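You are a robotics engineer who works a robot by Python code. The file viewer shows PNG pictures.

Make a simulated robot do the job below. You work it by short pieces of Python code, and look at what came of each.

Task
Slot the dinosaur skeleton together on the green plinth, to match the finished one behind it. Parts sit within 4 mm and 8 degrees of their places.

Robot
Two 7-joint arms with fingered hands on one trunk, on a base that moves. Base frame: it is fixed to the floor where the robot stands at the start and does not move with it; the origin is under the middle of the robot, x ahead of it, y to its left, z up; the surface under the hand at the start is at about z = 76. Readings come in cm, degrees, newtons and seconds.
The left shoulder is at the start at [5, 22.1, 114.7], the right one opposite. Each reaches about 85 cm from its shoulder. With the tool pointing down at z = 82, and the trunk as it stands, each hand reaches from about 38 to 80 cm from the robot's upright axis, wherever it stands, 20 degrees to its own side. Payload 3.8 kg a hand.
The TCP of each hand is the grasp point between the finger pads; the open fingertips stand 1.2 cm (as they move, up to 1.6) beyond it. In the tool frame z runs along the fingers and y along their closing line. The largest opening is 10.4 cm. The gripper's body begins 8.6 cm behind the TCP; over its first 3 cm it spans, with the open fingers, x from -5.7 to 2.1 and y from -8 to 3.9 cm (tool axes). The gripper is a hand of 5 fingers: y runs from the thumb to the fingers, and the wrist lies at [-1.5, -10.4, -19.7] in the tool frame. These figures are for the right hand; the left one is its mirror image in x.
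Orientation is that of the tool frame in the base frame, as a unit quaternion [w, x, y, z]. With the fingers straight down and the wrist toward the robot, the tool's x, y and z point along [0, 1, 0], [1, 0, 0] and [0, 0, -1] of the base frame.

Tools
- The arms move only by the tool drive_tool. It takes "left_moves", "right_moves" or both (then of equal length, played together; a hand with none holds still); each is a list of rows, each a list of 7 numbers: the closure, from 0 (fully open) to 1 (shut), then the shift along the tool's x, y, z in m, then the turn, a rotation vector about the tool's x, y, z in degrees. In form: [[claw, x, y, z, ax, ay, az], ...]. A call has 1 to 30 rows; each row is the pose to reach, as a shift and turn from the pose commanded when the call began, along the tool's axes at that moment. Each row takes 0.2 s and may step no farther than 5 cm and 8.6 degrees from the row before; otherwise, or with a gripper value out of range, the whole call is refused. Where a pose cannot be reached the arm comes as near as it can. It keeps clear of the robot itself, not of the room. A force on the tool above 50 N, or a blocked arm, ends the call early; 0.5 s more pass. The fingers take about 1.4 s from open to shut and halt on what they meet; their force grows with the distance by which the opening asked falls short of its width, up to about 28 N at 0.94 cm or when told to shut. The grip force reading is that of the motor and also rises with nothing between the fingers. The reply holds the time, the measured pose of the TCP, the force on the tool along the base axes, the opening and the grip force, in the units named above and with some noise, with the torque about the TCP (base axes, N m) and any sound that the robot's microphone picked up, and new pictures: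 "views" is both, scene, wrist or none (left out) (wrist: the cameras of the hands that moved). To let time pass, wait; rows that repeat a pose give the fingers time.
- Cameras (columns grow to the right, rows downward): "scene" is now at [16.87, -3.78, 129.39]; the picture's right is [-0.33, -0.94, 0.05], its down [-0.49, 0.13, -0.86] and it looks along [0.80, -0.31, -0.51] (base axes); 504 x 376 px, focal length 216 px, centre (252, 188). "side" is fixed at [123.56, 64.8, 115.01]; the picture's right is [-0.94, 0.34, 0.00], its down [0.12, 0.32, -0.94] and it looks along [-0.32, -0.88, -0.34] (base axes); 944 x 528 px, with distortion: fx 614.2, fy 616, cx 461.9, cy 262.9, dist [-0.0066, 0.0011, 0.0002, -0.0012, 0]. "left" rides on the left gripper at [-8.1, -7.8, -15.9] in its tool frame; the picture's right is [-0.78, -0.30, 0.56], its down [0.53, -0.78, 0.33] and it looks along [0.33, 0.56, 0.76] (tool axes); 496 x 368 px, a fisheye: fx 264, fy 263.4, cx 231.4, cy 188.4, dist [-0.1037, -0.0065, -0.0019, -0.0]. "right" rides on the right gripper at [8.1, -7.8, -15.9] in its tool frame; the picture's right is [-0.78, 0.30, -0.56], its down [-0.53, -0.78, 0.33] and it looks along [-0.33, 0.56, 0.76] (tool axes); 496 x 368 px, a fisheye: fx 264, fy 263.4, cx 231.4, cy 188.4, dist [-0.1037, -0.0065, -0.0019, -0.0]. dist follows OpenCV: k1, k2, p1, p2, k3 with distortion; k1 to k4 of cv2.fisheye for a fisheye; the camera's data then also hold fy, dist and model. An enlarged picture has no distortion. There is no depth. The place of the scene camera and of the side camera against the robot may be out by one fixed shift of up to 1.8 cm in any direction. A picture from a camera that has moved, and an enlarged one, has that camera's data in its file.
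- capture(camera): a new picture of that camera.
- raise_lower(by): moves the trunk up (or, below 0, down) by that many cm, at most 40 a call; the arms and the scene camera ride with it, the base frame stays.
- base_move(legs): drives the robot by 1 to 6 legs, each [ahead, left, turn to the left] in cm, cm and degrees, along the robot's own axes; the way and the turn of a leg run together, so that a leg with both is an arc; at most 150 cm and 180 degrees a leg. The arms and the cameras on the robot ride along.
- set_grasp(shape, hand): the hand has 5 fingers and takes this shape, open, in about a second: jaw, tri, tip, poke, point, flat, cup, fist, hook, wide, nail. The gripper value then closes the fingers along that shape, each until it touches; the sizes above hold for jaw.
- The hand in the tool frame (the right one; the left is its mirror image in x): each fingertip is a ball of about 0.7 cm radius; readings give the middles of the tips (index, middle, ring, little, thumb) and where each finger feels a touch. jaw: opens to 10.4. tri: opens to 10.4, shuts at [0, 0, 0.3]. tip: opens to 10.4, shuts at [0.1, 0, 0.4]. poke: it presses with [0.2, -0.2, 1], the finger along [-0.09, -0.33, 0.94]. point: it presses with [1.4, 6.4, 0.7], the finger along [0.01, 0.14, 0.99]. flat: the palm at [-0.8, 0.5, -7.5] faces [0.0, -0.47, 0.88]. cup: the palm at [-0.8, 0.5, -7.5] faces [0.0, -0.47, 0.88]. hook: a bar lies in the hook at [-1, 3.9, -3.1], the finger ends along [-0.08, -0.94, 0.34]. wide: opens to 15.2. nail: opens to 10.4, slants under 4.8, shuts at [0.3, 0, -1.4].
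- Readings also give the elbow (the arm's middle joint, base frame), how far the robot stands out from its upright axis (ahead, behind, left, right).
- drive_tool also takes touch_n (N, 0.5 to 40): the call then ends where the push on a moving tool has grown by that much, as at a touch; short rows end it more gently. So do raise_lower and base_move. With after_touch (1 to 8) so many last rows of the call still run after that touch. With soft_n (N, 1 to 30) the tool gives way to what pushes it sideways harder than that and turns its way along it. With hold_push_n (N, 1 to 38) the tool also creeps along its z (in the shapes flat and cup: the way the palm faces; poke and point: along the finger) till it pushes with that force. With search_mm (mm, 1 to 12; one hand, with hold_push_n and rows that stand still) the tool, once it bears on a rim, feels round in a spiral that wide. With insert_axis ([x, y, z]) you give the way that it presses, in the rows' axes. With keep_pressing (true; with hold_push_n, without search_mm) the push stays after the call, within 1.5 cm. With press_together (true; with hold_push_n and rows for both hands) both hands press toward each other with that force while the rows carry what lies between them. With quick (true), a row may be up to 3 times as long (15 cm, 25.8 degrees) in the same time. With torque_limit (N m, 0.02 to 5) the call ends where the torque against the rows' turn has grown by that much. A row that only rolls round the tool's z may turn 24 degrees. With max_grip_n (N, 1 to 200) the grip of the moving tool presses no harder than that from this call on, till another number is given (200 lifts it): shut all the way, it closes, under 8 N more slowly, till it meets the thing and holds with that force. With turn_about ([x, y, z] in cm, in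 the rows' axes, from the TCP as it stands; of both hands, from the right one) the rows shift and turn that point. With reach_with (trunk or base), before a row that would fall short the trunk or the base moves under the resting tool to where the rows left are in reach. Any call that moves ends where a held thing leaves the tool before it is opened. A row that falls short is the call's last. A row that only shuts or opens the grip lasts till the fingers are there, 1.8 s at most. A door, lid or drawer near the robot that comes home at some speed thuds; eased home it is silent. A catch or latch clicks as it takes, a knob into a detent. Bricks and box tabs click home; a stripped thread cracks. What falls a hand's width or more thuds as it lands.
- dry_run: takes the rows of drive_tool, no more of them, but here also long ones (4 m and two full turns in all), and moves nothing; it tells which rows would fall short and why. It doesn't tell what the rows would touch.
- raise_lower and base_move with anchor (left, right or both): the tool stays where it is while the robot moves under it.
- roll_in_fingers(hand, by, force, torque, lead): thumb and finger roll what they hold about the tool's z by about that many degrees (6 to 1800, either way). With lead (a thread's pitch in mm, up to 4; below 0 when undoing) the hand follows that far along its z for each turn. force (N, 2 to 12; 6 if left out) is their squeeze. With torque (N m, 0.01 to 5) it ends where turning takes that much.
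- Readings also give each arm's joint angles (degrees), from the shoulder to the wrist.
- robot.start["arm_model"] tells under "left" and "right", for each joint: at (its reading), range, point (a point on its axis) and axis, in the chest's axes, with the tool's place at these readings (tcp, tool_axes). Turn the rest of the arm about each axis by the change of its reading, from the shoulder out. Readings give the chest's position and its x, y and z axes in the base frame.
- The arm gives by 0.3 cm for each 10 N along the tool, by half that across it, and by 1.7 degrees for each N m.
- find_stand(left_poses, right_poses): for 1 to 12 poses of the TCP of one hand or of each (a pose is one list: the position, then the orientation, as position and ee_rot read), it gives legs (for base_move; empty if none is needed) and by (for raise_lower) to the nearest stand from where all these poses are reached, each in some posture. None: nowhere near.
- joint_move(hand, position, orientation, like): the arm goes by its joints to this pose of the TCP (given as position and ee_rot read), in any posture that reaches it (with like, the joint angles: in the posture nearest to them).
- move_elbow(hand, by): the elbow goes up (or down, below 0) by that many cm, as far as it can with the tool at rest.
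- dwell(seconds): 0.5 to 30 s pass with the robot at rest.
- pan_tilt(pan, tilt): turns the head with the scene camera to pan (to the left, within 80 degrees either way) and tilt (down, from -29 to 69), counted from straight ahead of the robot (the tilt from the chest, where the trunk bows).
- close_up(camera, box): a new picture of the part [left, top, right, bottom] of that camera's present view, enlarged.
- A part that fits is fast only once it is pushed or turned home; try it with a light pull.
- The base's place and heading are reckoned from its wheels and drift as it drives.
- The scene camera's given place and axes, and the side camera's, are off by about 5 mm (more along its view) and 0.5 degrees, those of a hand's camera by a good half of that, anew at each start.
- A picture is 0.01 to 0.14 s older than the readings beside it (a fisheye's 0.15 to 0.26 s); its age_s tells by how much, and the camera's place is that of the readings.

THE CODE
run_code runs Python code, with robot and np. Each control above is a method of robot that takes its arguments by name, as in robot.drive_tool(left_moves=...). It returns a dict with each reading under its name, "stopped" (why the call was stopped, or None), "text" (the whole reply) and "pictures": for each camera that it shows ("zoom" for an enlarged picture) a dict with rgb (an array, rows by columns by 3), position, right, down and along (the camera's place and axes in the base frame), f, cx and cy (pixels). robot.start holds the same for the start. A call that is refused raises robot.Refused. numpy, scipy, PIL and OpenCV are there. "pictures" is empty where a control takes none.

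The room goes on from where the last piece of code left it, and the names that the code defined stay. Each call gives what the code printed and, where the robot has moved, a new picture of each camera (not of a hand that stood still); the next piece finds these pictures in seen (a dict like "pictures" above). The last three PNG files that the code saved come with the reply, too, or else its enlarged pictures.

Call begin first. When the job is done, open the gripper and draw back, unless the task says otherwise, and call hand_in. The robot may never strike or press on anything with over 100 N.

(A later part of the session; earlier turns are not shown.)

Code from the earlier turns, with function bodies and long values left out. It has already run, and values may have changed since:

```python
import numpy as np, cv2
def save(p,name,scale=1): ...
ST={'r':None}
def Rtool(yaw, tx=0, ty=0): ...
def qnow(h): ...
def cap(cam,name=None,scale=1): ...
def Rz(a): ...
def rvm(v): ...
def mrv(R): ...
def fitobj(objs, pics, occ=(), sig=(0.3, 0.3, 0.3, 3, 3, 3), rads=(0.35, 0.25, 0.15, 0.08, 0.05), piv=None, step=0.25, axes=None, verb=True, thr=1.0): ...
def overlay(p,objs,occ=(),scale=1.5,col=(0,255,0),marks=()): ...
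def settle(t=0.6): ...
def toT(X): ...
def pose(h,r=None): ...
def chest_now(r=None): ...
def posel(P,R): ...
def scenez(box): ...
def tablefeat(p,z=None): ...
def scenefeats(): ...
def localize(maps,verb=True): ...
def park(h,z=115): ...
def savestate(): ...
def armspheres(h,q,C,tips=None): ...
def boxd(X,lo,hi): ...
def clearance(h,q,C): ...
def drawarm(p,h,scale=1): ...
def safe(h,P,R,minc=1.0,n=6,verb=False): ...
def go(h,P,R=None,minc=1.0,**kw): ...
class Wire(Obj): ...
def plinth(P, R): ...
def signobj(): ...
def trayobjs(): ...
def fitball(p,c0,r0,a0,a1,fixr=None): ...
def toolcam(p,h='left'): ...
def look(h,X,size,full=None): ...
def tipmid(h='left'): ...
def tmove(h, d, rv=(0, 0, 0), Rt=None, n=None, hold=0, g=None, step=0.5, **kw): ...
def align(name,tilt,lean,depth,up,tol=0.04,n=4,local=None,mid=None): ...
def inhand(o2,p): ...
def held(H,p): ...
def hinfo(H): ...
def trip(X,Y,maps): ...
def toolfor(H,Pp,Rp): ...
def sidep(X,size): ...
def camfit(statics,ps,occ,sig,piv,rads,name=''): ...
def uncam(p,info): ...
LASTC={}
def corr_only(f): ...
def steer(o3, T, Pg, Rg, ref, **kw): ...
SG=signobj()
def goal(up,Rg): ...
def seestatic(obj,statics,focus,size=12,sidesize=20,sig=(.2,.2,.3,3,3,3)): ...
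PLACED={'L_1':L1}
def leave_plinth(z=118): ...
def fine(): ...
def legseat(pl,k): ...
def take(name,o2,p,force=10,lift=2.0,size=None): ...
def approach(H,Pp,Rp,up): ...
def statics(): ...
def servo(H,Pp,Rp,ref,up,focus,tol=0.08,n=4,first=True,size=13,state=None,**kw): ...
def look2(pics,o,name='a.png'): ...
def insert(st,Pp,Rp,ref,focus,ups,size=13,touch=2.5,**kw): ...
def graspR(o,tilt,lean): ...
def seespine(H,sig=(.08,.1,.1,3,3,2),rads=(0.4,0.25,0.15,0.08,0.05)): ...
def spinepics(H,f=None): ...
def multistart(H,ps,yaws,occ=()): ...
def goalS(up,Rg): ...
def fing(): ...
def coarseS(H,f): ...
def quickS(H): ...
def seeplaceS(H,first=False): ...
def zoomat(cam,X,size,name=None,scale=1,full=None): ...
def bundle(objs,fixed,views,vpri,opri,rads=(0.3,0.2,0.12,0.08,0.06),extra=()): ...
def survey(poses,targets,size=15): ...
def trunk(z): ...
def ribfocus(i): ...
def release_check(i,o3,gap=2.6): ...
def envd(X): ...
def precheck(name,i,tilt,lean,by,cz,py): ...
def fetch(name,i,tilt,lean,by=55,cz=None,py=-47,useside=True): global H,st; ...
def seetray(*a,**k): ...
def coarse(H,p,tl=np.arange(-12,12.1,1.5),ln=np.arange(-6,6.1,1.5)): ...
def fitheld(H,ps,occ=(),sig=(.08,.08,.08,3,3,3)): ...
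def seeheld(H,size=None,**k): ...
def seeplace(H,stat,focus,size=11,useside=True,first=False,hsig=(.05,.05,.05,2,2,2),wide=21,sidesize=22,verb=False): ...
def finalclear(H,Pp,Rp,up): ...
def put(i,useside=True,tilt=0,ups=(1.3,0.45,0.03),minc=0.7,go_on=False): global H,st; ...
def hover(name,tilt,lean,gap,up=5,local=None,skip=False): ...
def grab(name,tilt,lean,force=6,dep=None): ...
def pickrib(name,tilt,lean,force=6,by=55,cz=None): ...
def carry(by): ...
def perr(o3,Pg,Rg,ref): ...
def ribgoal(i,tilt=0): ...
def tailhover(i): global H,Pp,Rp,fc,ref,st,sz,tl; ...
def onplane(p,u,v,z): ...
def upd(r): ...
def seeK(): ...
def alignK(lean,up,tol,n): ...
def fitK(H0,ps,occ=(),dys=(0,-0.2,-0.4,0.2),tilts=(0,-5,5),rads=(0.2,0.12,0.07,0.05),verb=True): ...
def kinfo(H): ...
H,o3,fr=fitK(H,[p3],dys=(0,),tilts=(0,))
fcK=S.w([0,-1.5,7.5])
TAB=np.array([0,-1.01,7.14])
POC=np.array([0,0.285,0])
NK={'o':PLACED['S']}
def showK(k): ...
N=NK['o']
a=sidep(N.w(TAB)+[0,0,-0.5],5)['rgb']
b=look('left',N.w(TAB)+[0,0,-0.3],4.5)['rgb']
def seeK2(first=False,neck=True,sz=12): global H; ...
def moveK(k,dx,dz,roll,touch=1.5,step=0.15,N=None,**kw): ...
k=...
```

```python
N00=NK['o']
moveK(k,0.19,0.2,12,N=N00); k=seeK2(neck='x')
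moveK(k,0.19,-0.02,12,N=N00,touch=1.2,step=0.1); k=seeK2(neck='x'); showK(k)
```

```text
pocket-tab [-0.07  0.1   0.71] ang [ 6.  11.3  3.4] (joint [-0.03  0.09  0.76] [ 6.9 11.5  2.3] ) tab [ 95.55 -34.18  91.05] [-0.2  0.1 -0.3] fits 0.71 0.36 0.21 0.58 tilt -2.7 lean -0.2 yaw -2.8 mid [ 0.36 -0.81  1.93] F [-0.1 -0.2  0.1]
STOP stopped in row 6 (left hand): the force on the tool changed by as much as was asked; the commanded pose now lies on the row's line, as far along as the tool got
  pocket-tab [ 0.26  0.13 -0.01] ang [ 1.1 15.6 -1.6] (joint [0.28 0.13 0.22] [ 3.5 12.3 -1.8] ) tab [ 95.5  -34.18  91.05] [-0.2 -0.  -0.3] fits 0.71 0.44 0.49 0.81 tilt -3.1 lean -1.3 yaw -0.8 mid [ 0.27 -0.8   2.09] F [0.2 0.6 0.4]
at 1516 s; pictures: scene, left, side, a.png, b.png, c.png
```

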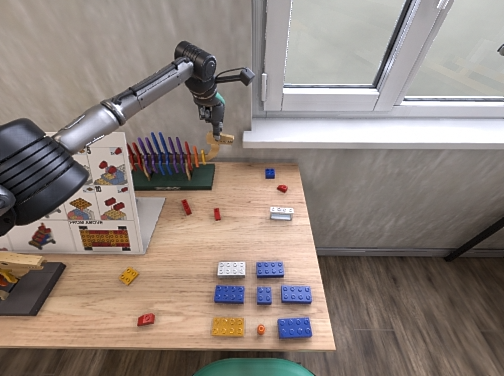

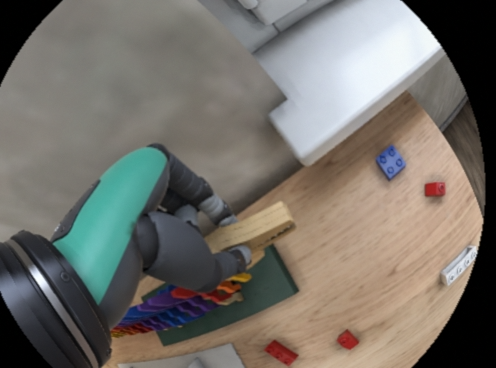

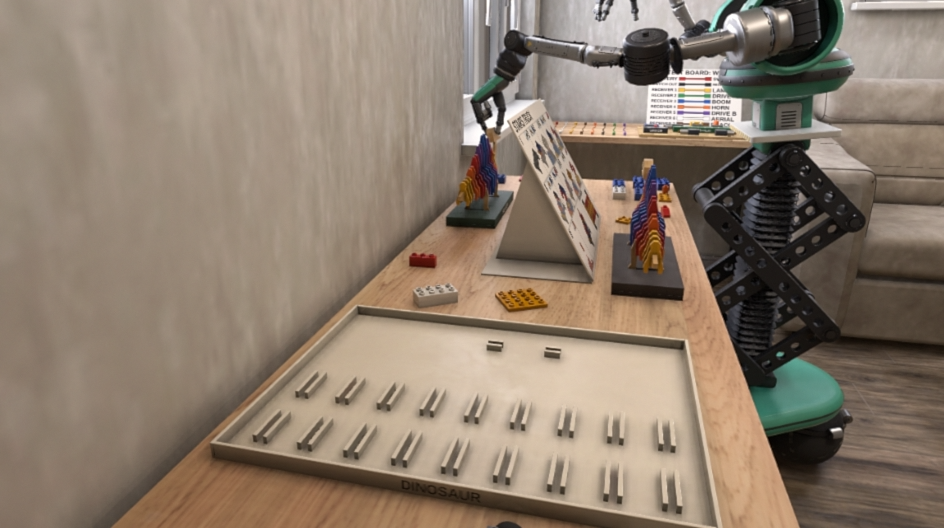

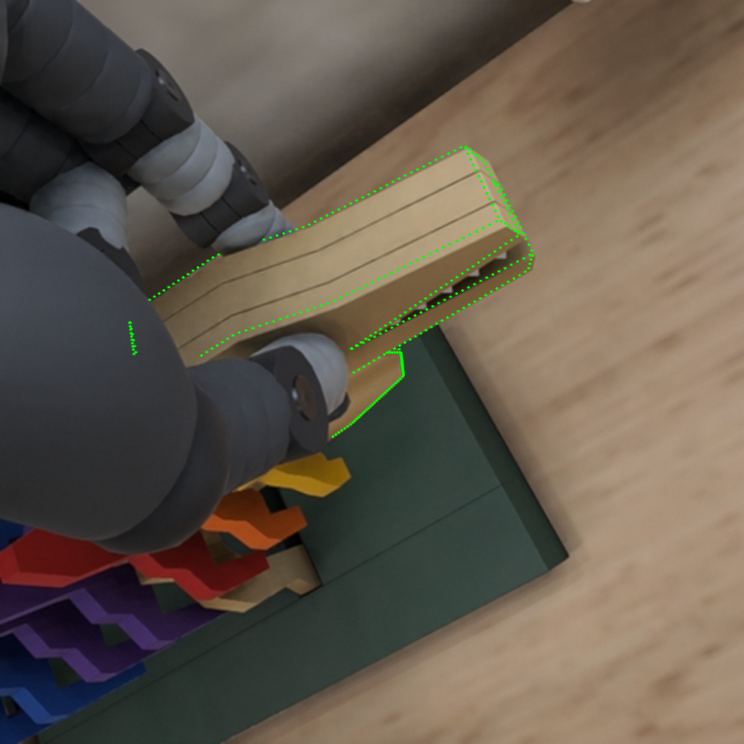

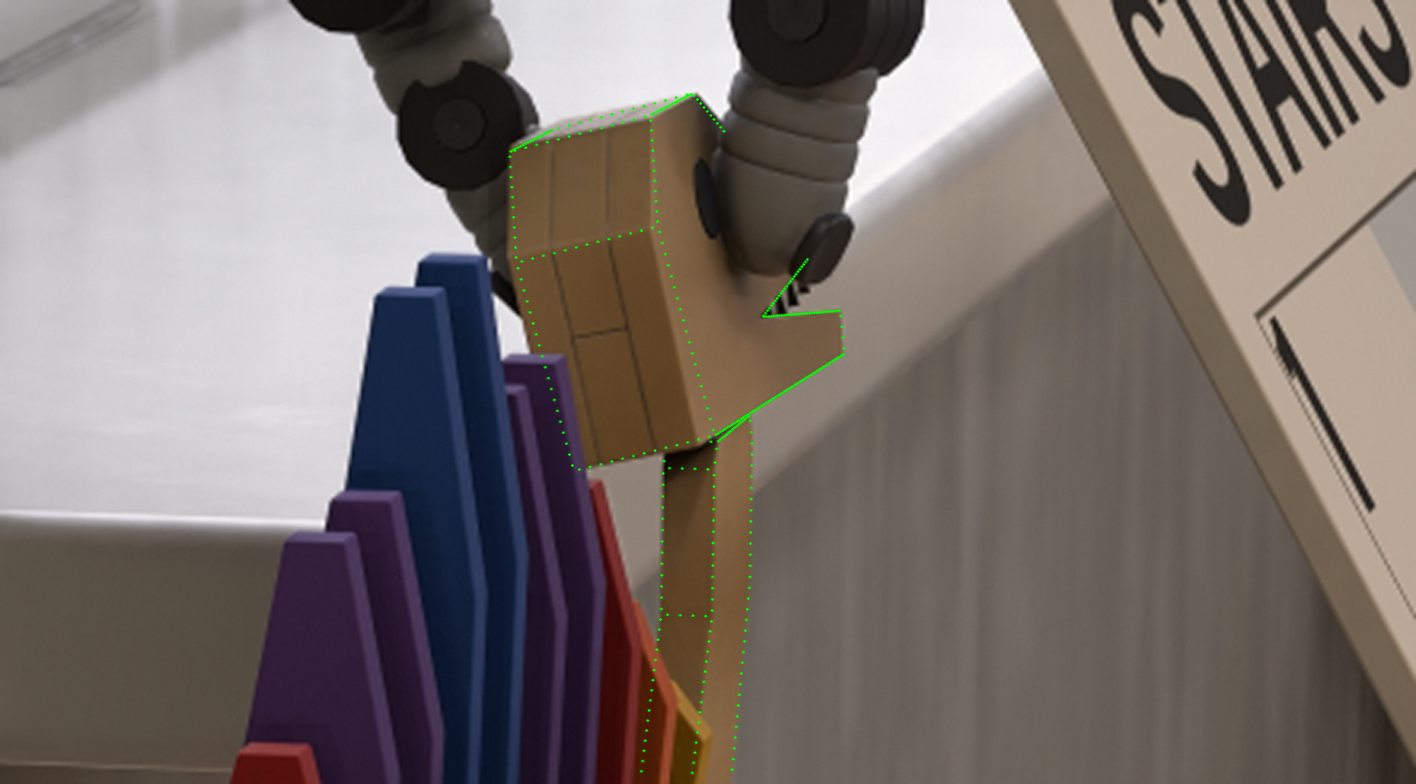

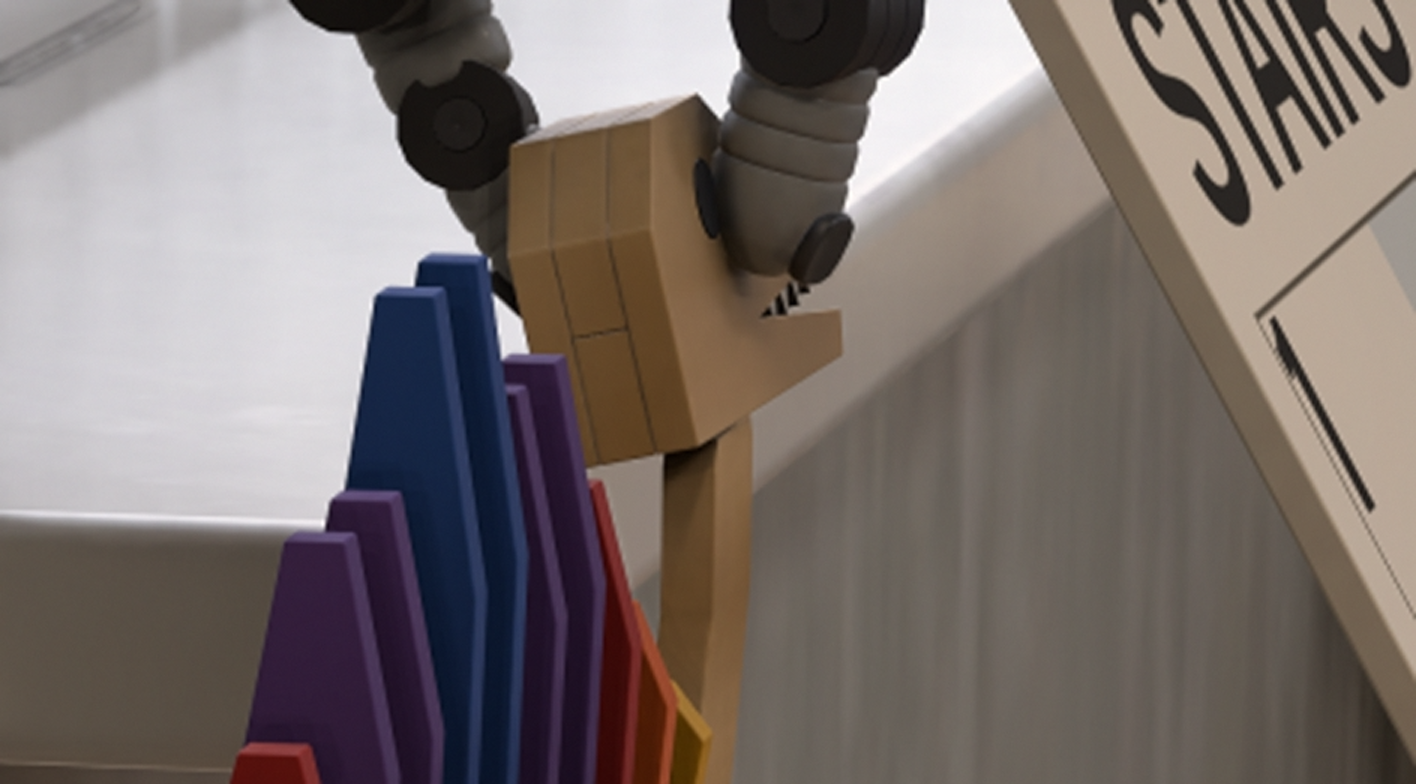

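```python
tmove('left',[0,0,0.7],step=0.15); settle(0.6)
def mkH(tilt,lean,yaw,mid):
    R=Rtool(0,tilt,lean).T@Rz(yaw); return H.copy(np.array([0,0,0.35])-R@np.array(mid),R)
HG=mkH(-2.5,6.2,1.0,[0.25,-0.76,2.06]); print(kinfo(HG))
if abs(float(kinfo(HG).split()[5])-1)>0.8: HG=mkH(-2.5,6.2,-1.0,[0.25,-0.76,2.06]); print(kinfo(HG))
def seeK2(neck=True,sz=12,leans=(0,)):
    global H,HG
    P,R=pose('left'); f=cap('left'); c=0.5*(P+fcK)+[0,-0.8,-0.8]
    ps=[look('left',c,sz,f),look('left',np.array([95.5,-30,83]),20,f)]; ps=[uncam(p,LASTC['info']) for p in ps]
    near=[o for o in statics() if o.name in('S','G') or o.P[1]<-20]
    ps,info=camfit(near,ps,[SG,held(HG,ps[0])],(.15,.15,.15,.1,.1,.15),fcK,(0.25,0.12,0.07,0.05))
    Pt,Rt=toolcam(ps[0]); P0,R0=toolcam(f); LASTC['info']=dict(G=R0@Rt.T,piv=Pt,d=P0-Pt); m=np.array([0,0,0.35])
    s=sidep(np.array([95.4,-33.5,0.5*(P[2]+90.3)]),max(14,(P[2]-88)*2.2)); s['balls']=ps[0]['balls']
    ribs=[o for o in statics() if o.name not in('S',)]; occ=statics()+[SG]; res=[]
    for l in leans:
        G=rvm([0,l,0]); oo=held(HG.copy(m+G@(HG.P-m),G@HG.R),ps[0])
        for rads in ((0.1,0.07,0.05),(0.2,0.12,0.07,0.05)):
            oj,i3=fitobj(oo,[ps[0],s],occ=occ,sig=(.05,.05,.05,1,1,1),piv=Pt+Rt@m,axes=oo.R,rads=rads,step=0.1,verb=False)
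            o3,i4=fitobj(oj,[s],occ=occ,sig=(.05,.004,.05,1,1,1),piv=oj.w(POC),rads=(0.1,0.07,0.05),step=0.06,verb=False); res.append((i3['frac']+i4['frac'],oj,o3,i3,i4))
    _,oj,o3,i3,i4=max(res,key=lambda r:r[0]); H=inhand(oj,ps[0]); good=i3['frac']>0.5 and i4['frac']>0.52
    if good: HG=H
    N=NK['o']; fn=0
    if neck:
        N,iN=fitobj(N,[s],occ=ribs+[SG,o3],sig=(.15,.005,.04 if neck is True else .003,.02,1.0,.05),piv=N.w(TAB),rads=(0.15,0.1,0.06,0.05),step=0.06,verb=False); NK['o']=N; fn=iN['frac']
    e=N.l(o3.w(POC))-TAB; a=mrv(N.R.T@o3.R)
    print('  pocket-tab',e.round(3),'ang',a.round(1),'(joint',(N.l(oj.w(POC))-TAB).round(2),mrv(N.R.T@oj.R).round(1),') tab',N.w(TAB).round(2),mrv(N.R).round(1),'fits %.2f %.2f %.2f %.2f'%(info['frac'],i3['frac'],i4['frac'],fn),kinfo(H),'F',toT(ST['r'].get('left_mean force',[0,0,0])).round(1))
    k=(o3,N,[ps[0],s],(Pt,Rt))
    if not good: showK(k); raise RuntimeError('doubtful fit')
    return k
k=seeK2(leans=(0,-3,-6,3)); showK(k)
```

```text
tilt -2.5 lean 6.2 yaw -1.0 mid [ 0.25 -0.76  2.06]
tilt -2.5 lean 6.2 yaw 1.0 mid [ 0.25 -0.76  2.06]
  pocket-tab [ 0.38 -0.12  0.45] ang [-3.4 12.5 -2.6] (joint [ 0.36 -0.12  0.48] [-4.  12.2 -3.3] ) tab [ 95.5  -34.18  91.05] [-0.2  0.1 -0.4] fits 0.70 0.61 0.53 0.59 tilt -2.8 lean 5.8 yaw 1.1 mid [ 0.16 -0.81  2.29] F [ 0.3  0.2 -0.4]
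at 1518 s; pictures: scene, left, side, a.png, b.png, c.png
```

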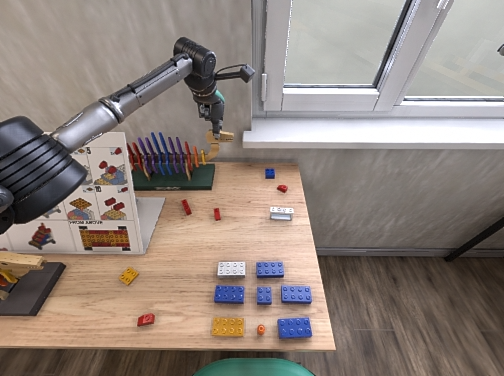

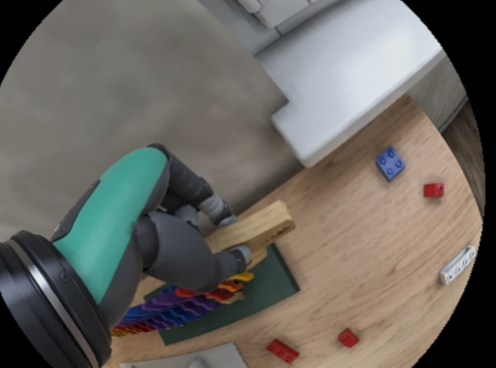

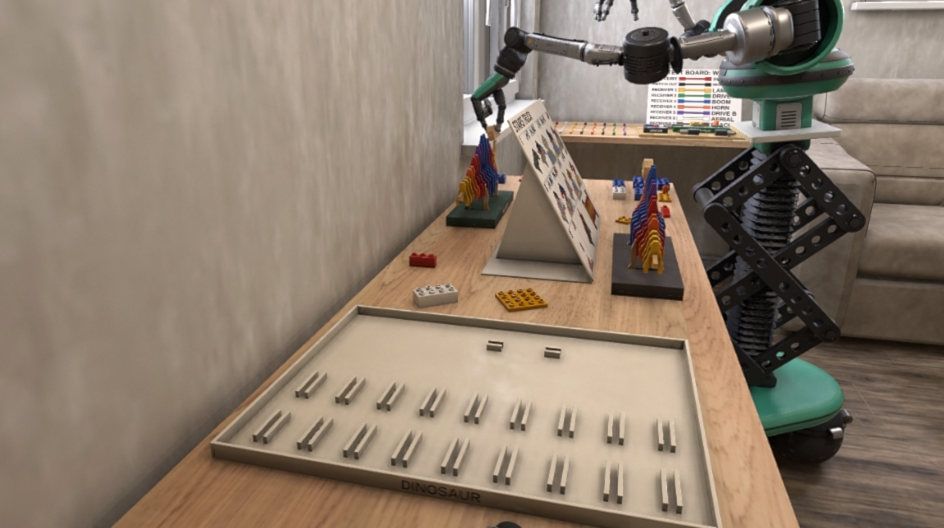

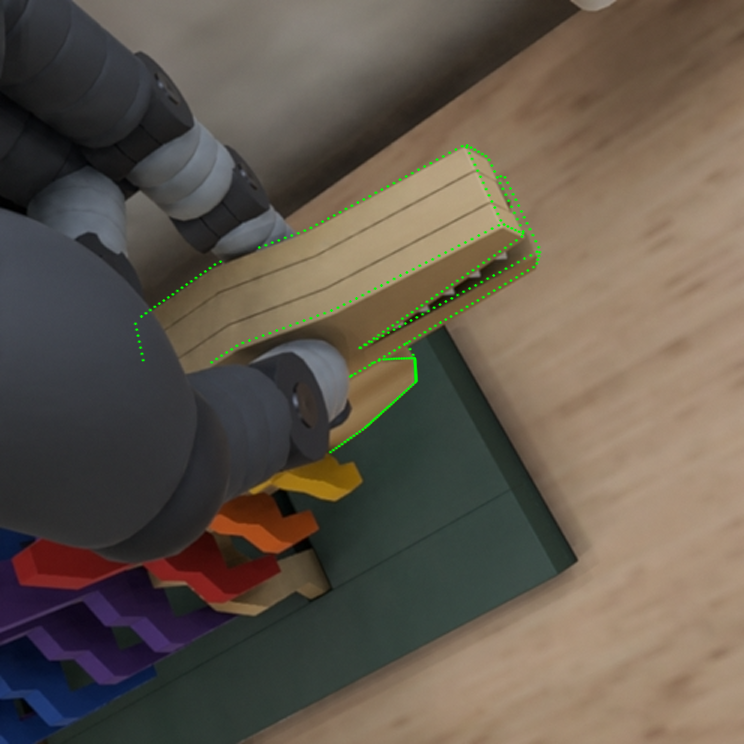

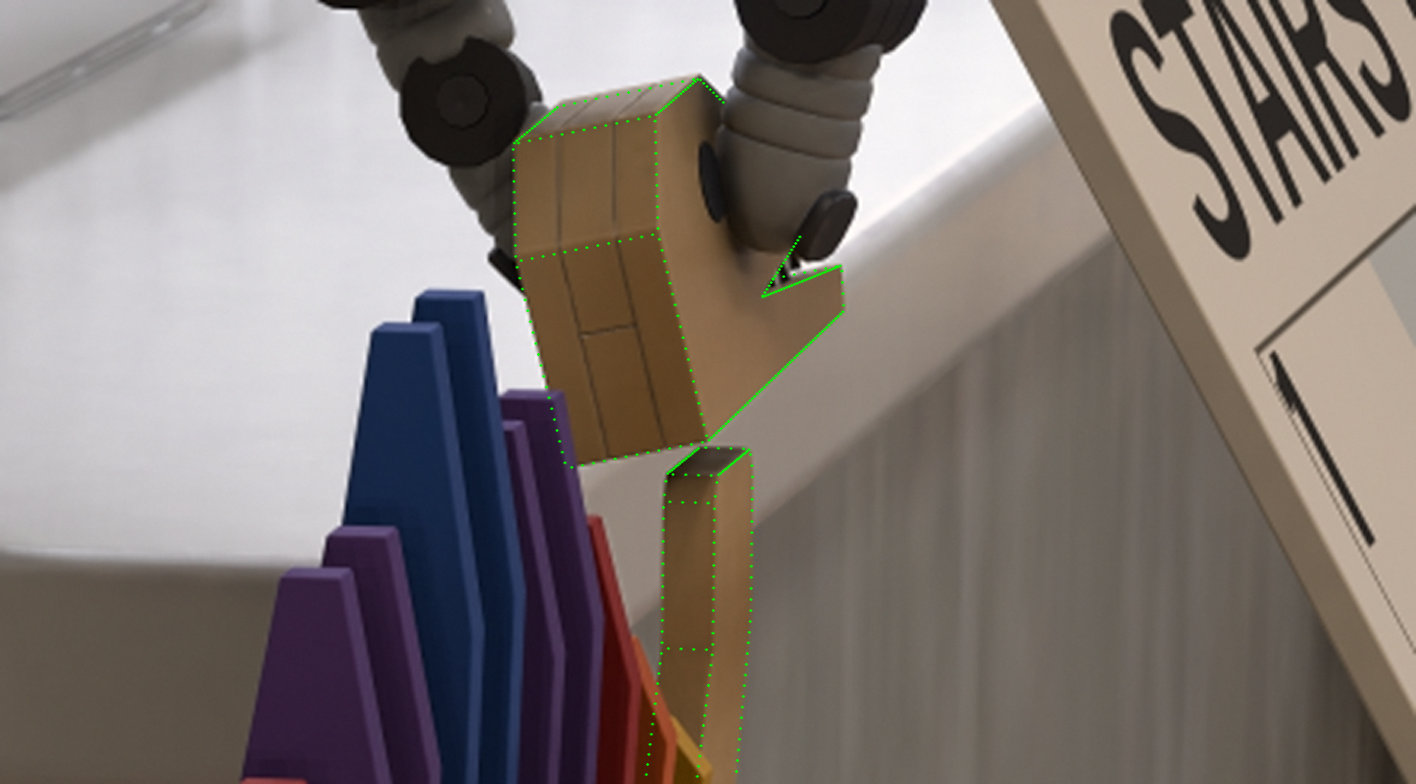

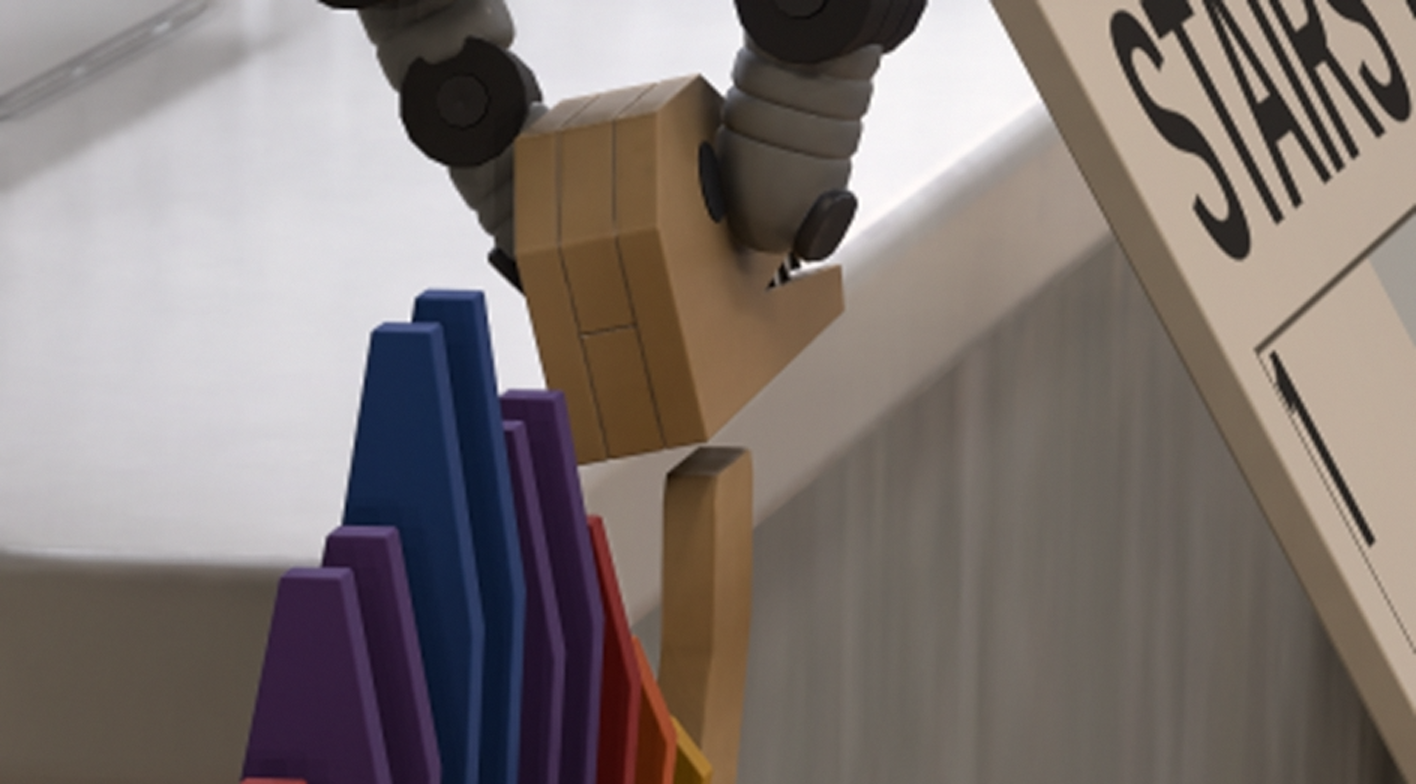

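```python
N00=NK['o']
moveK(k,0.2,0.5,12,N=N00); k=seeK2()
moveK(k,0.2,0.25,12,N=N00); k=seeK2(neck='x'); showK(k)
```

```text
pocket-tab [0.15 0.01 0.53] ang [-0.  12.1 -0.3] (joint [0.14 0.01 0.54] [-0.2 11.9 -0.7] ) tab [ 95.5  -34.18  91.06] [-0.2  0.1 -0.4] fits 0.71 0.65 0.65 0.59 tilt -3.1 lean 5.7 yaw 1.1 mid [ 0.13 -0.83  2.32] F [-0.2  0.1 -0.6]
  pocket-tab [ 0.19 -0.02  0.24] ang [-0.1 12.   0.3] (joint [ 0.18 -0.02  0.24] [-0.3 11.8 -0.1] ) tab [ 95.5  -34.18  91.06] [-0.2  0.1 -0.4] fits 0.72 0.69 0.64 0.64 tilt -2.9 lean 5.7 yaw 1.0 mid [ 0.14 -0.83  2.31] F [-0.2 -0.  -0.2]
at 1521 s; pictures: scene, left, side, a.png, b.png, c.png
```

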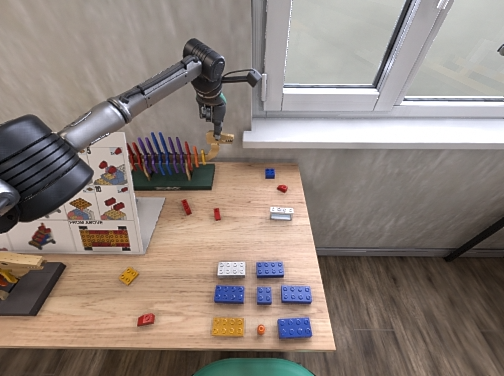

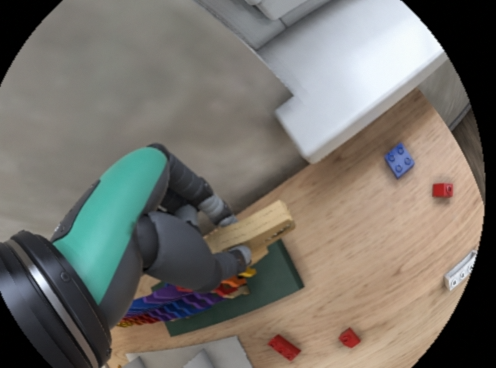

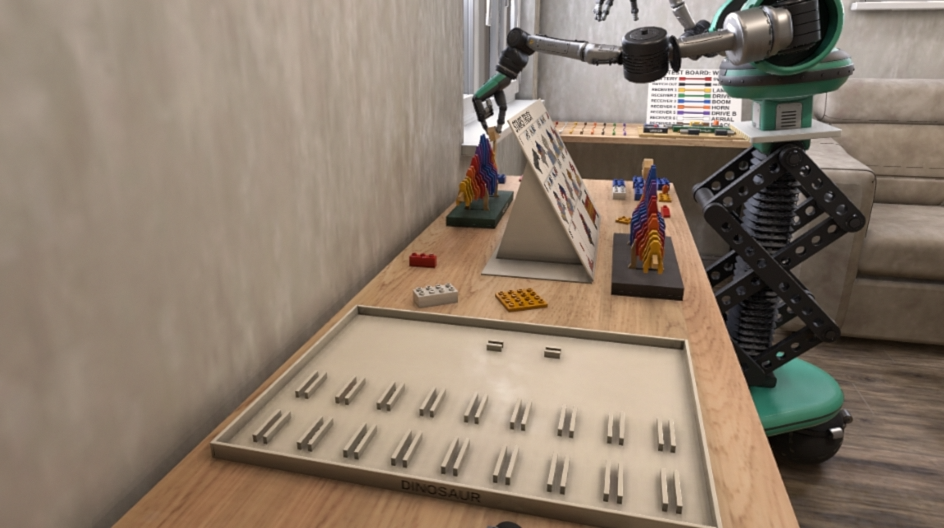

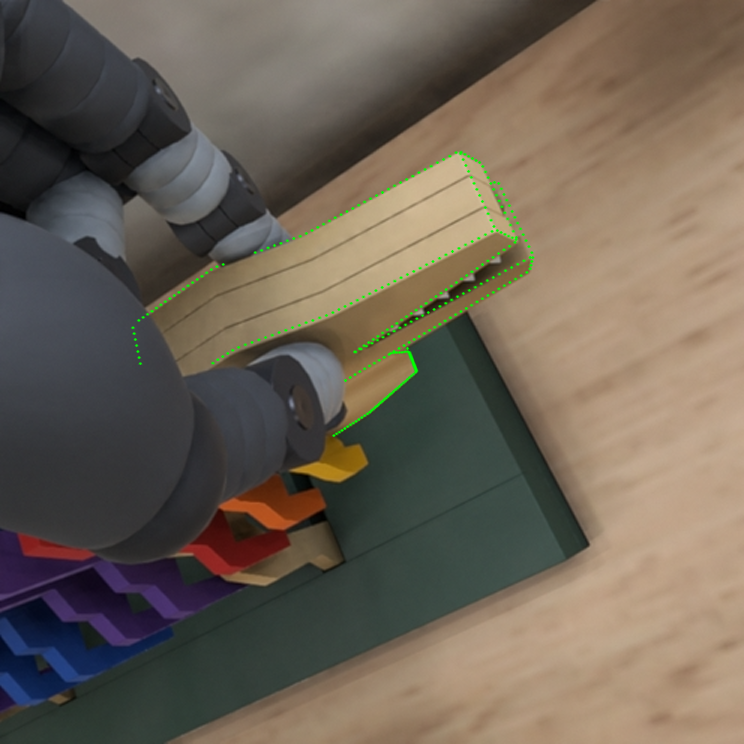

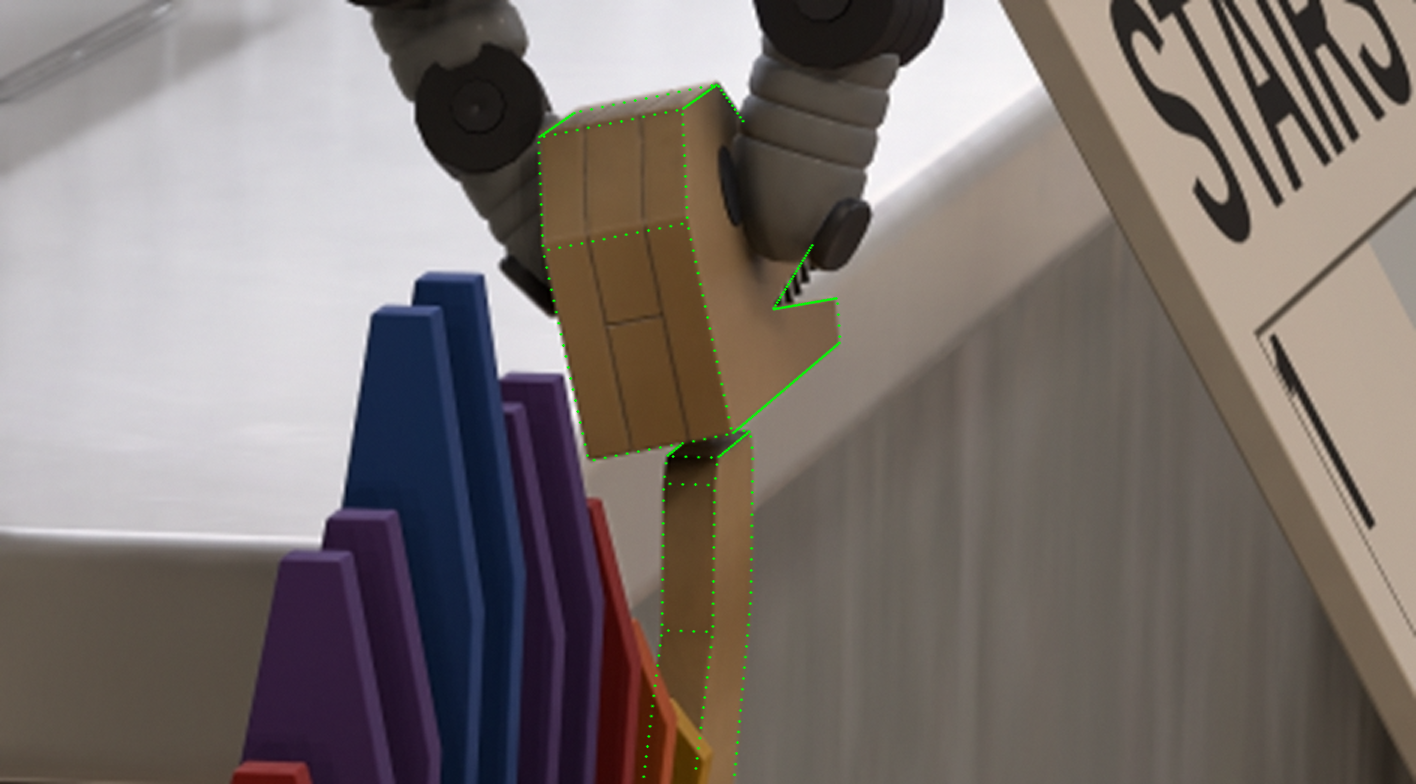

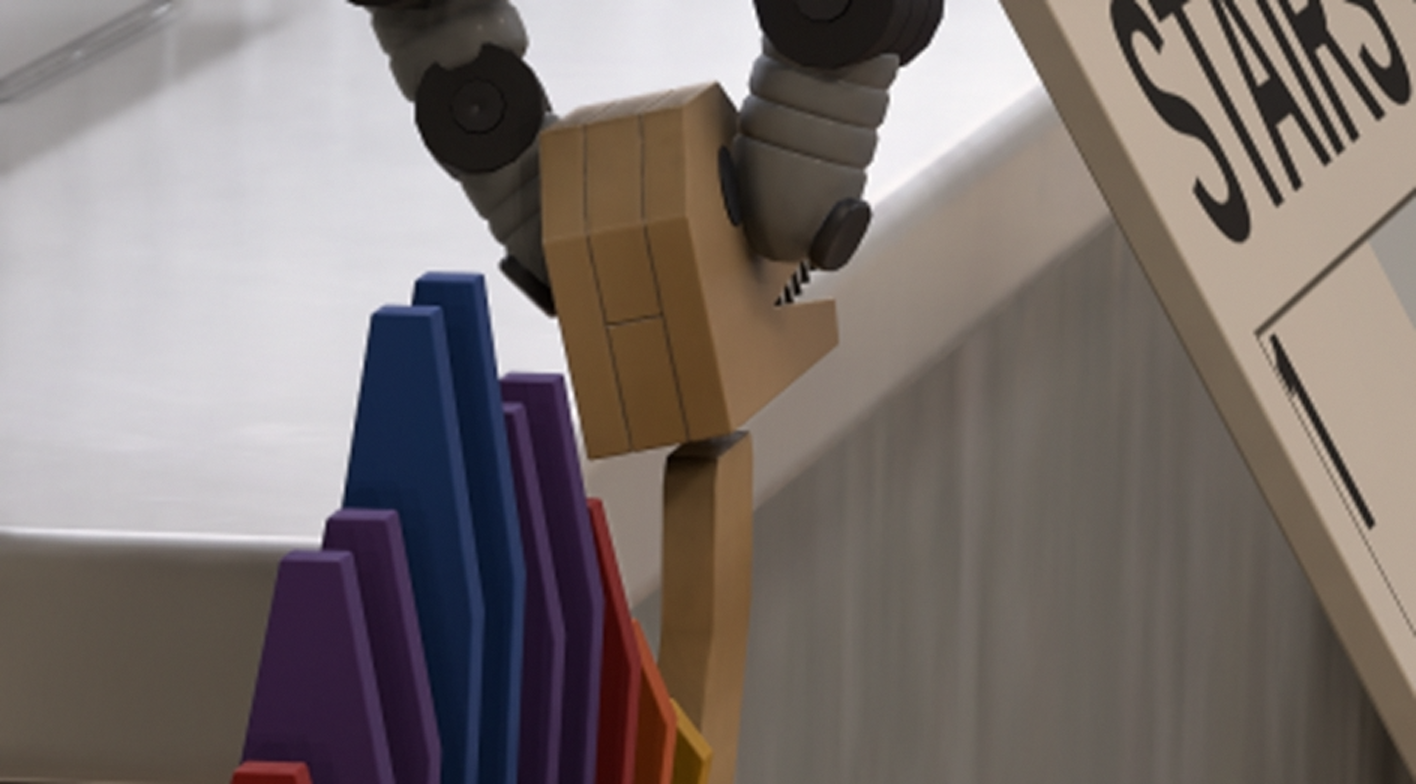

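```python
def errK(k,N=None):
    N=N or k[1]; return N.l(k[0].w(POC))-TAB
N00=NK['o']; e=errK(k); tmove('left',[0,0,-0.03-e[2]],Rt=k[3][1],touch_n=1.5,step=0.1); settle(0.6); k=seeK2(neck='x',leans=(0,-2))
e=errK(k,N00); print(e)
if -0.09<e[2]<0.02 and e[0]>0.04:
    tmove('left',[-0.09-e[0],0,0],Rt=k[3][1],touch_n=1.5,step=0.1); settle(0.6); k=seeK2(neck='x',leans=(0,-2)); print(errK(k,N00))
showK(k)
```

```text
pocket-tab [ 0.18 -0.04 -0.05] ang [-0.  12.1  0.3] (joint [ 0.18 -0.04 -0.05] [-0.2 11.9  0.1] ) tab [ 95.5  -34.18  91.06] [-0.2  0.1 -0.4] fits 0.73 0.67 0.62 0.83 tilt -3.0 lean 5.6 yaw 0.8 mid [ 0.15 -0.83  2.31] F [-0.2  0.2 -0.3]
[ 0.18 -0.04 -0.05]
  pocket-tab [ 0.   -0.04 -0.06] ang [-0.  12.   0.4] (joint [-0.   -0.04 -0.05] [-0.  12.1  0.3] ) tab [ 95.47 -34.18  91.06] [-0.2  0.1 -0.4] fits 0.74 0.69 0.64 0.83 tilt -3.1 lean 5.5 yaw 0.6 mid [ 0.16 -0.83  2.32] F [ 0.2 -0.2 -0.2]
[-0.03 -0.04 -0.06]
at 1524 s; pictures: scene, left, side, a.png, b.png, c.png
```

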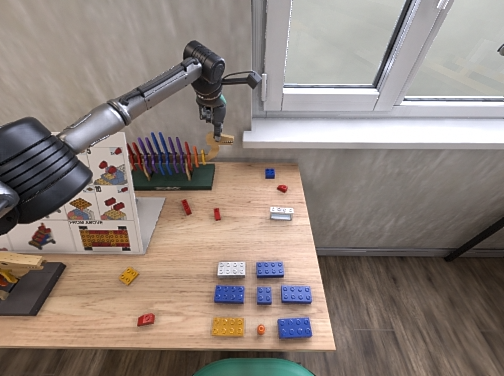

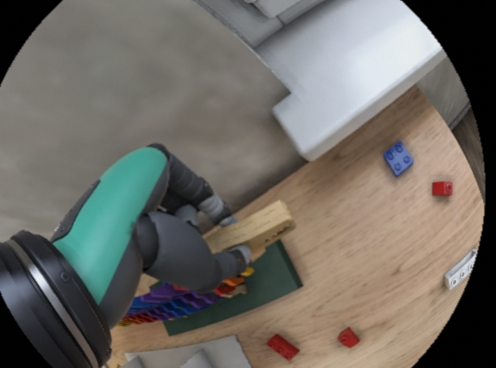

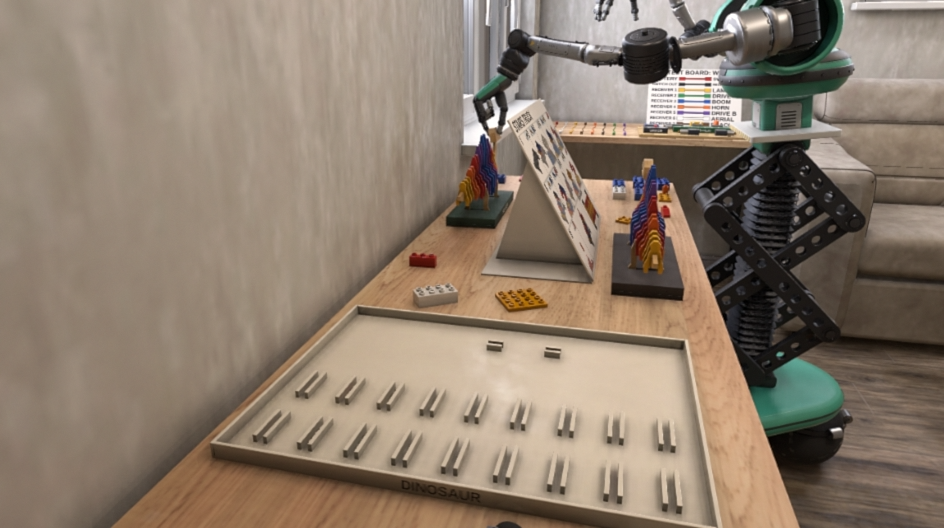

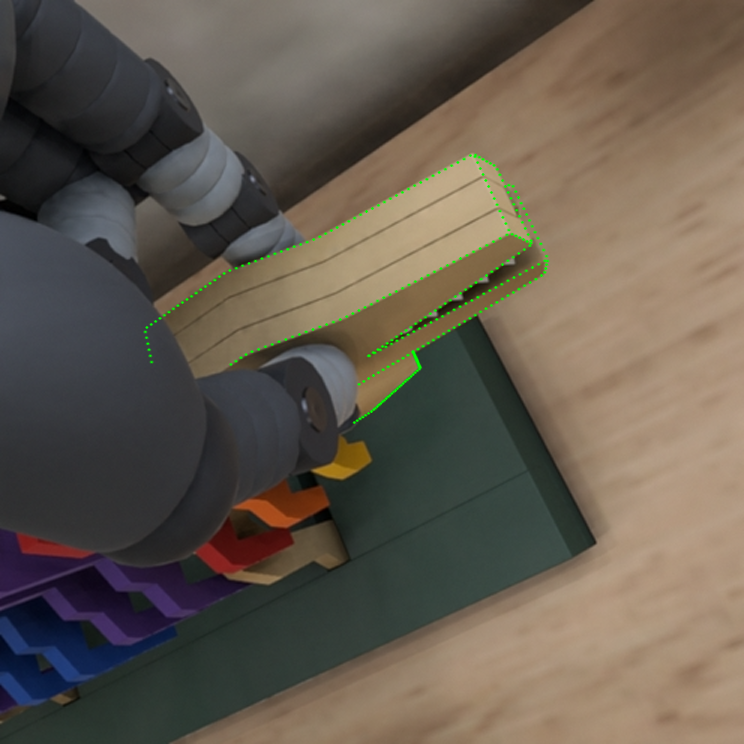

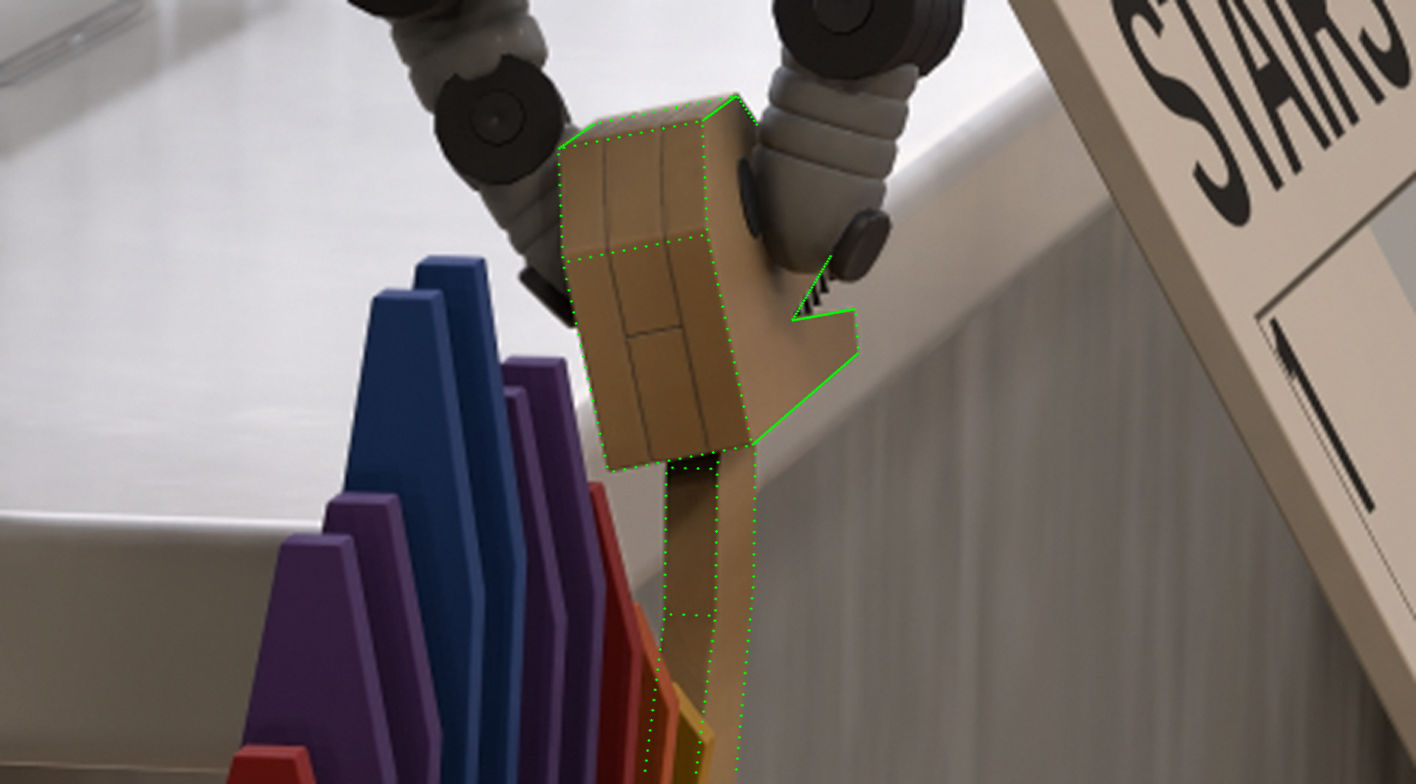

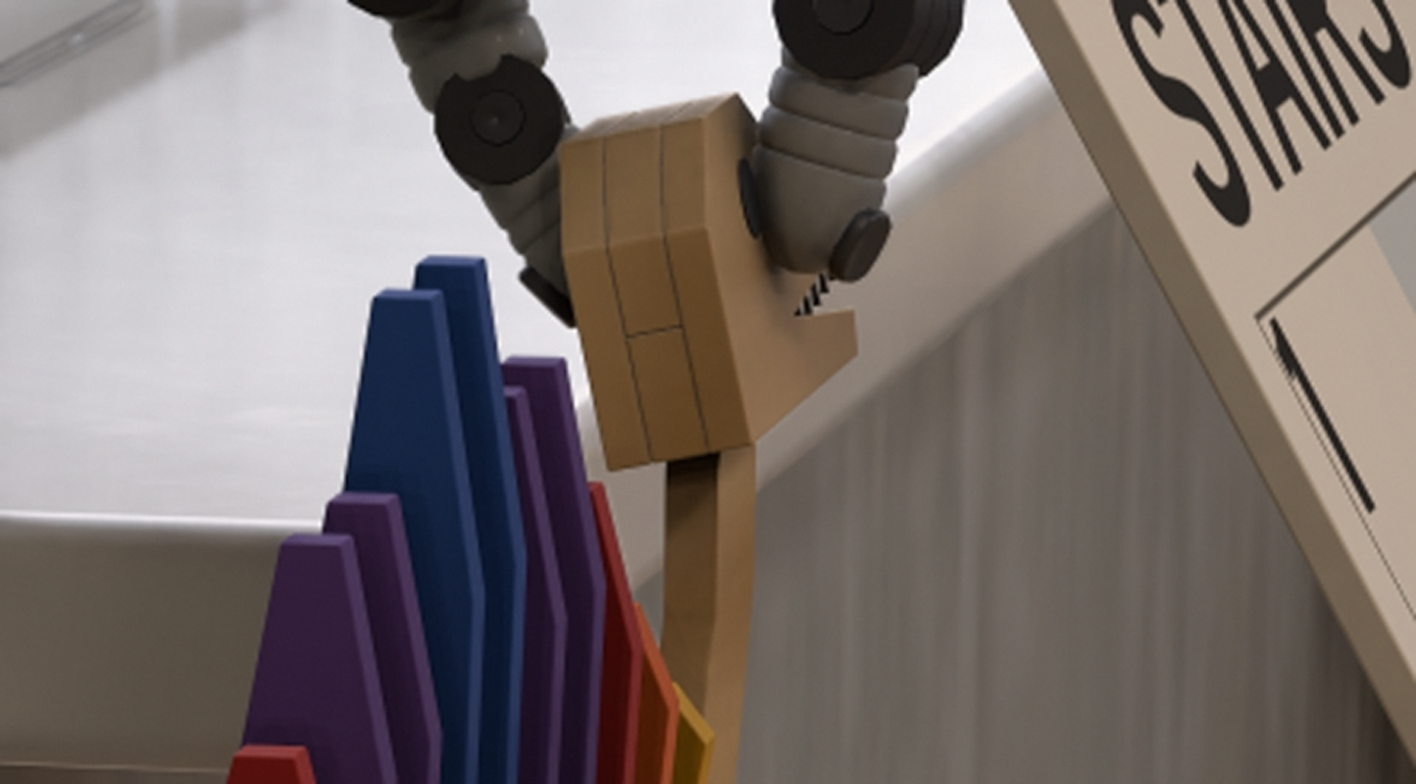

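```python
r=tmove('left',[-0.02,0,-0.24],Rt=k[3][1],touch_n=1.5,step=0.08); settle(0.6); k=seeK2(neck='x',leans=(0,-2))
e=errK(k,N00); a=mrv(N00.R.T@k[0].R)
if not r['stopped'] and e[2]<-0.2 and abs(a[0])<1.5:
    r=moveK(k,0.0,-0.5,5,N=N00,step=0.08); k=seeK2(neck='x',leans=(0,-2))
showK(k)
```

```text
pocket-tab [-0.03 -0.02 -0.27] ang [ 0.  11.9  0. ] (joint [-0.04 -0.02 -0.27] [-0.  11.9 -0.1] ) tab [ 95.48 -34.18  91.06] [-0.2  0.1 -0.4] fits 0.75 0.71 0.66 0.86 tilt -2.8 lean 5.6 yaw 1.0 mid [ 0.21 -0.79  2.21] F [-0.3  0.  -0.2]
  pocket-tab [-0.01 -0.04 -0.5 ] ang [0.4 4.8 0.1] (joint [-0.02 -0.04 -0.5 ] [0.5 5.1 0.1] ) tab [ 95.48 -34.18  91.06] [-0.2  0.2 -0.4] fits 0.54 0.65 0.58 0.85 tilt -2.7 lean 4.9 yaw 0.7 mid [ 0.24 -0.78  2.18] F [-0.  -0.   0.6]
at 1528 s; pictures: scene, left, side, a.png, b.png, c.png
```

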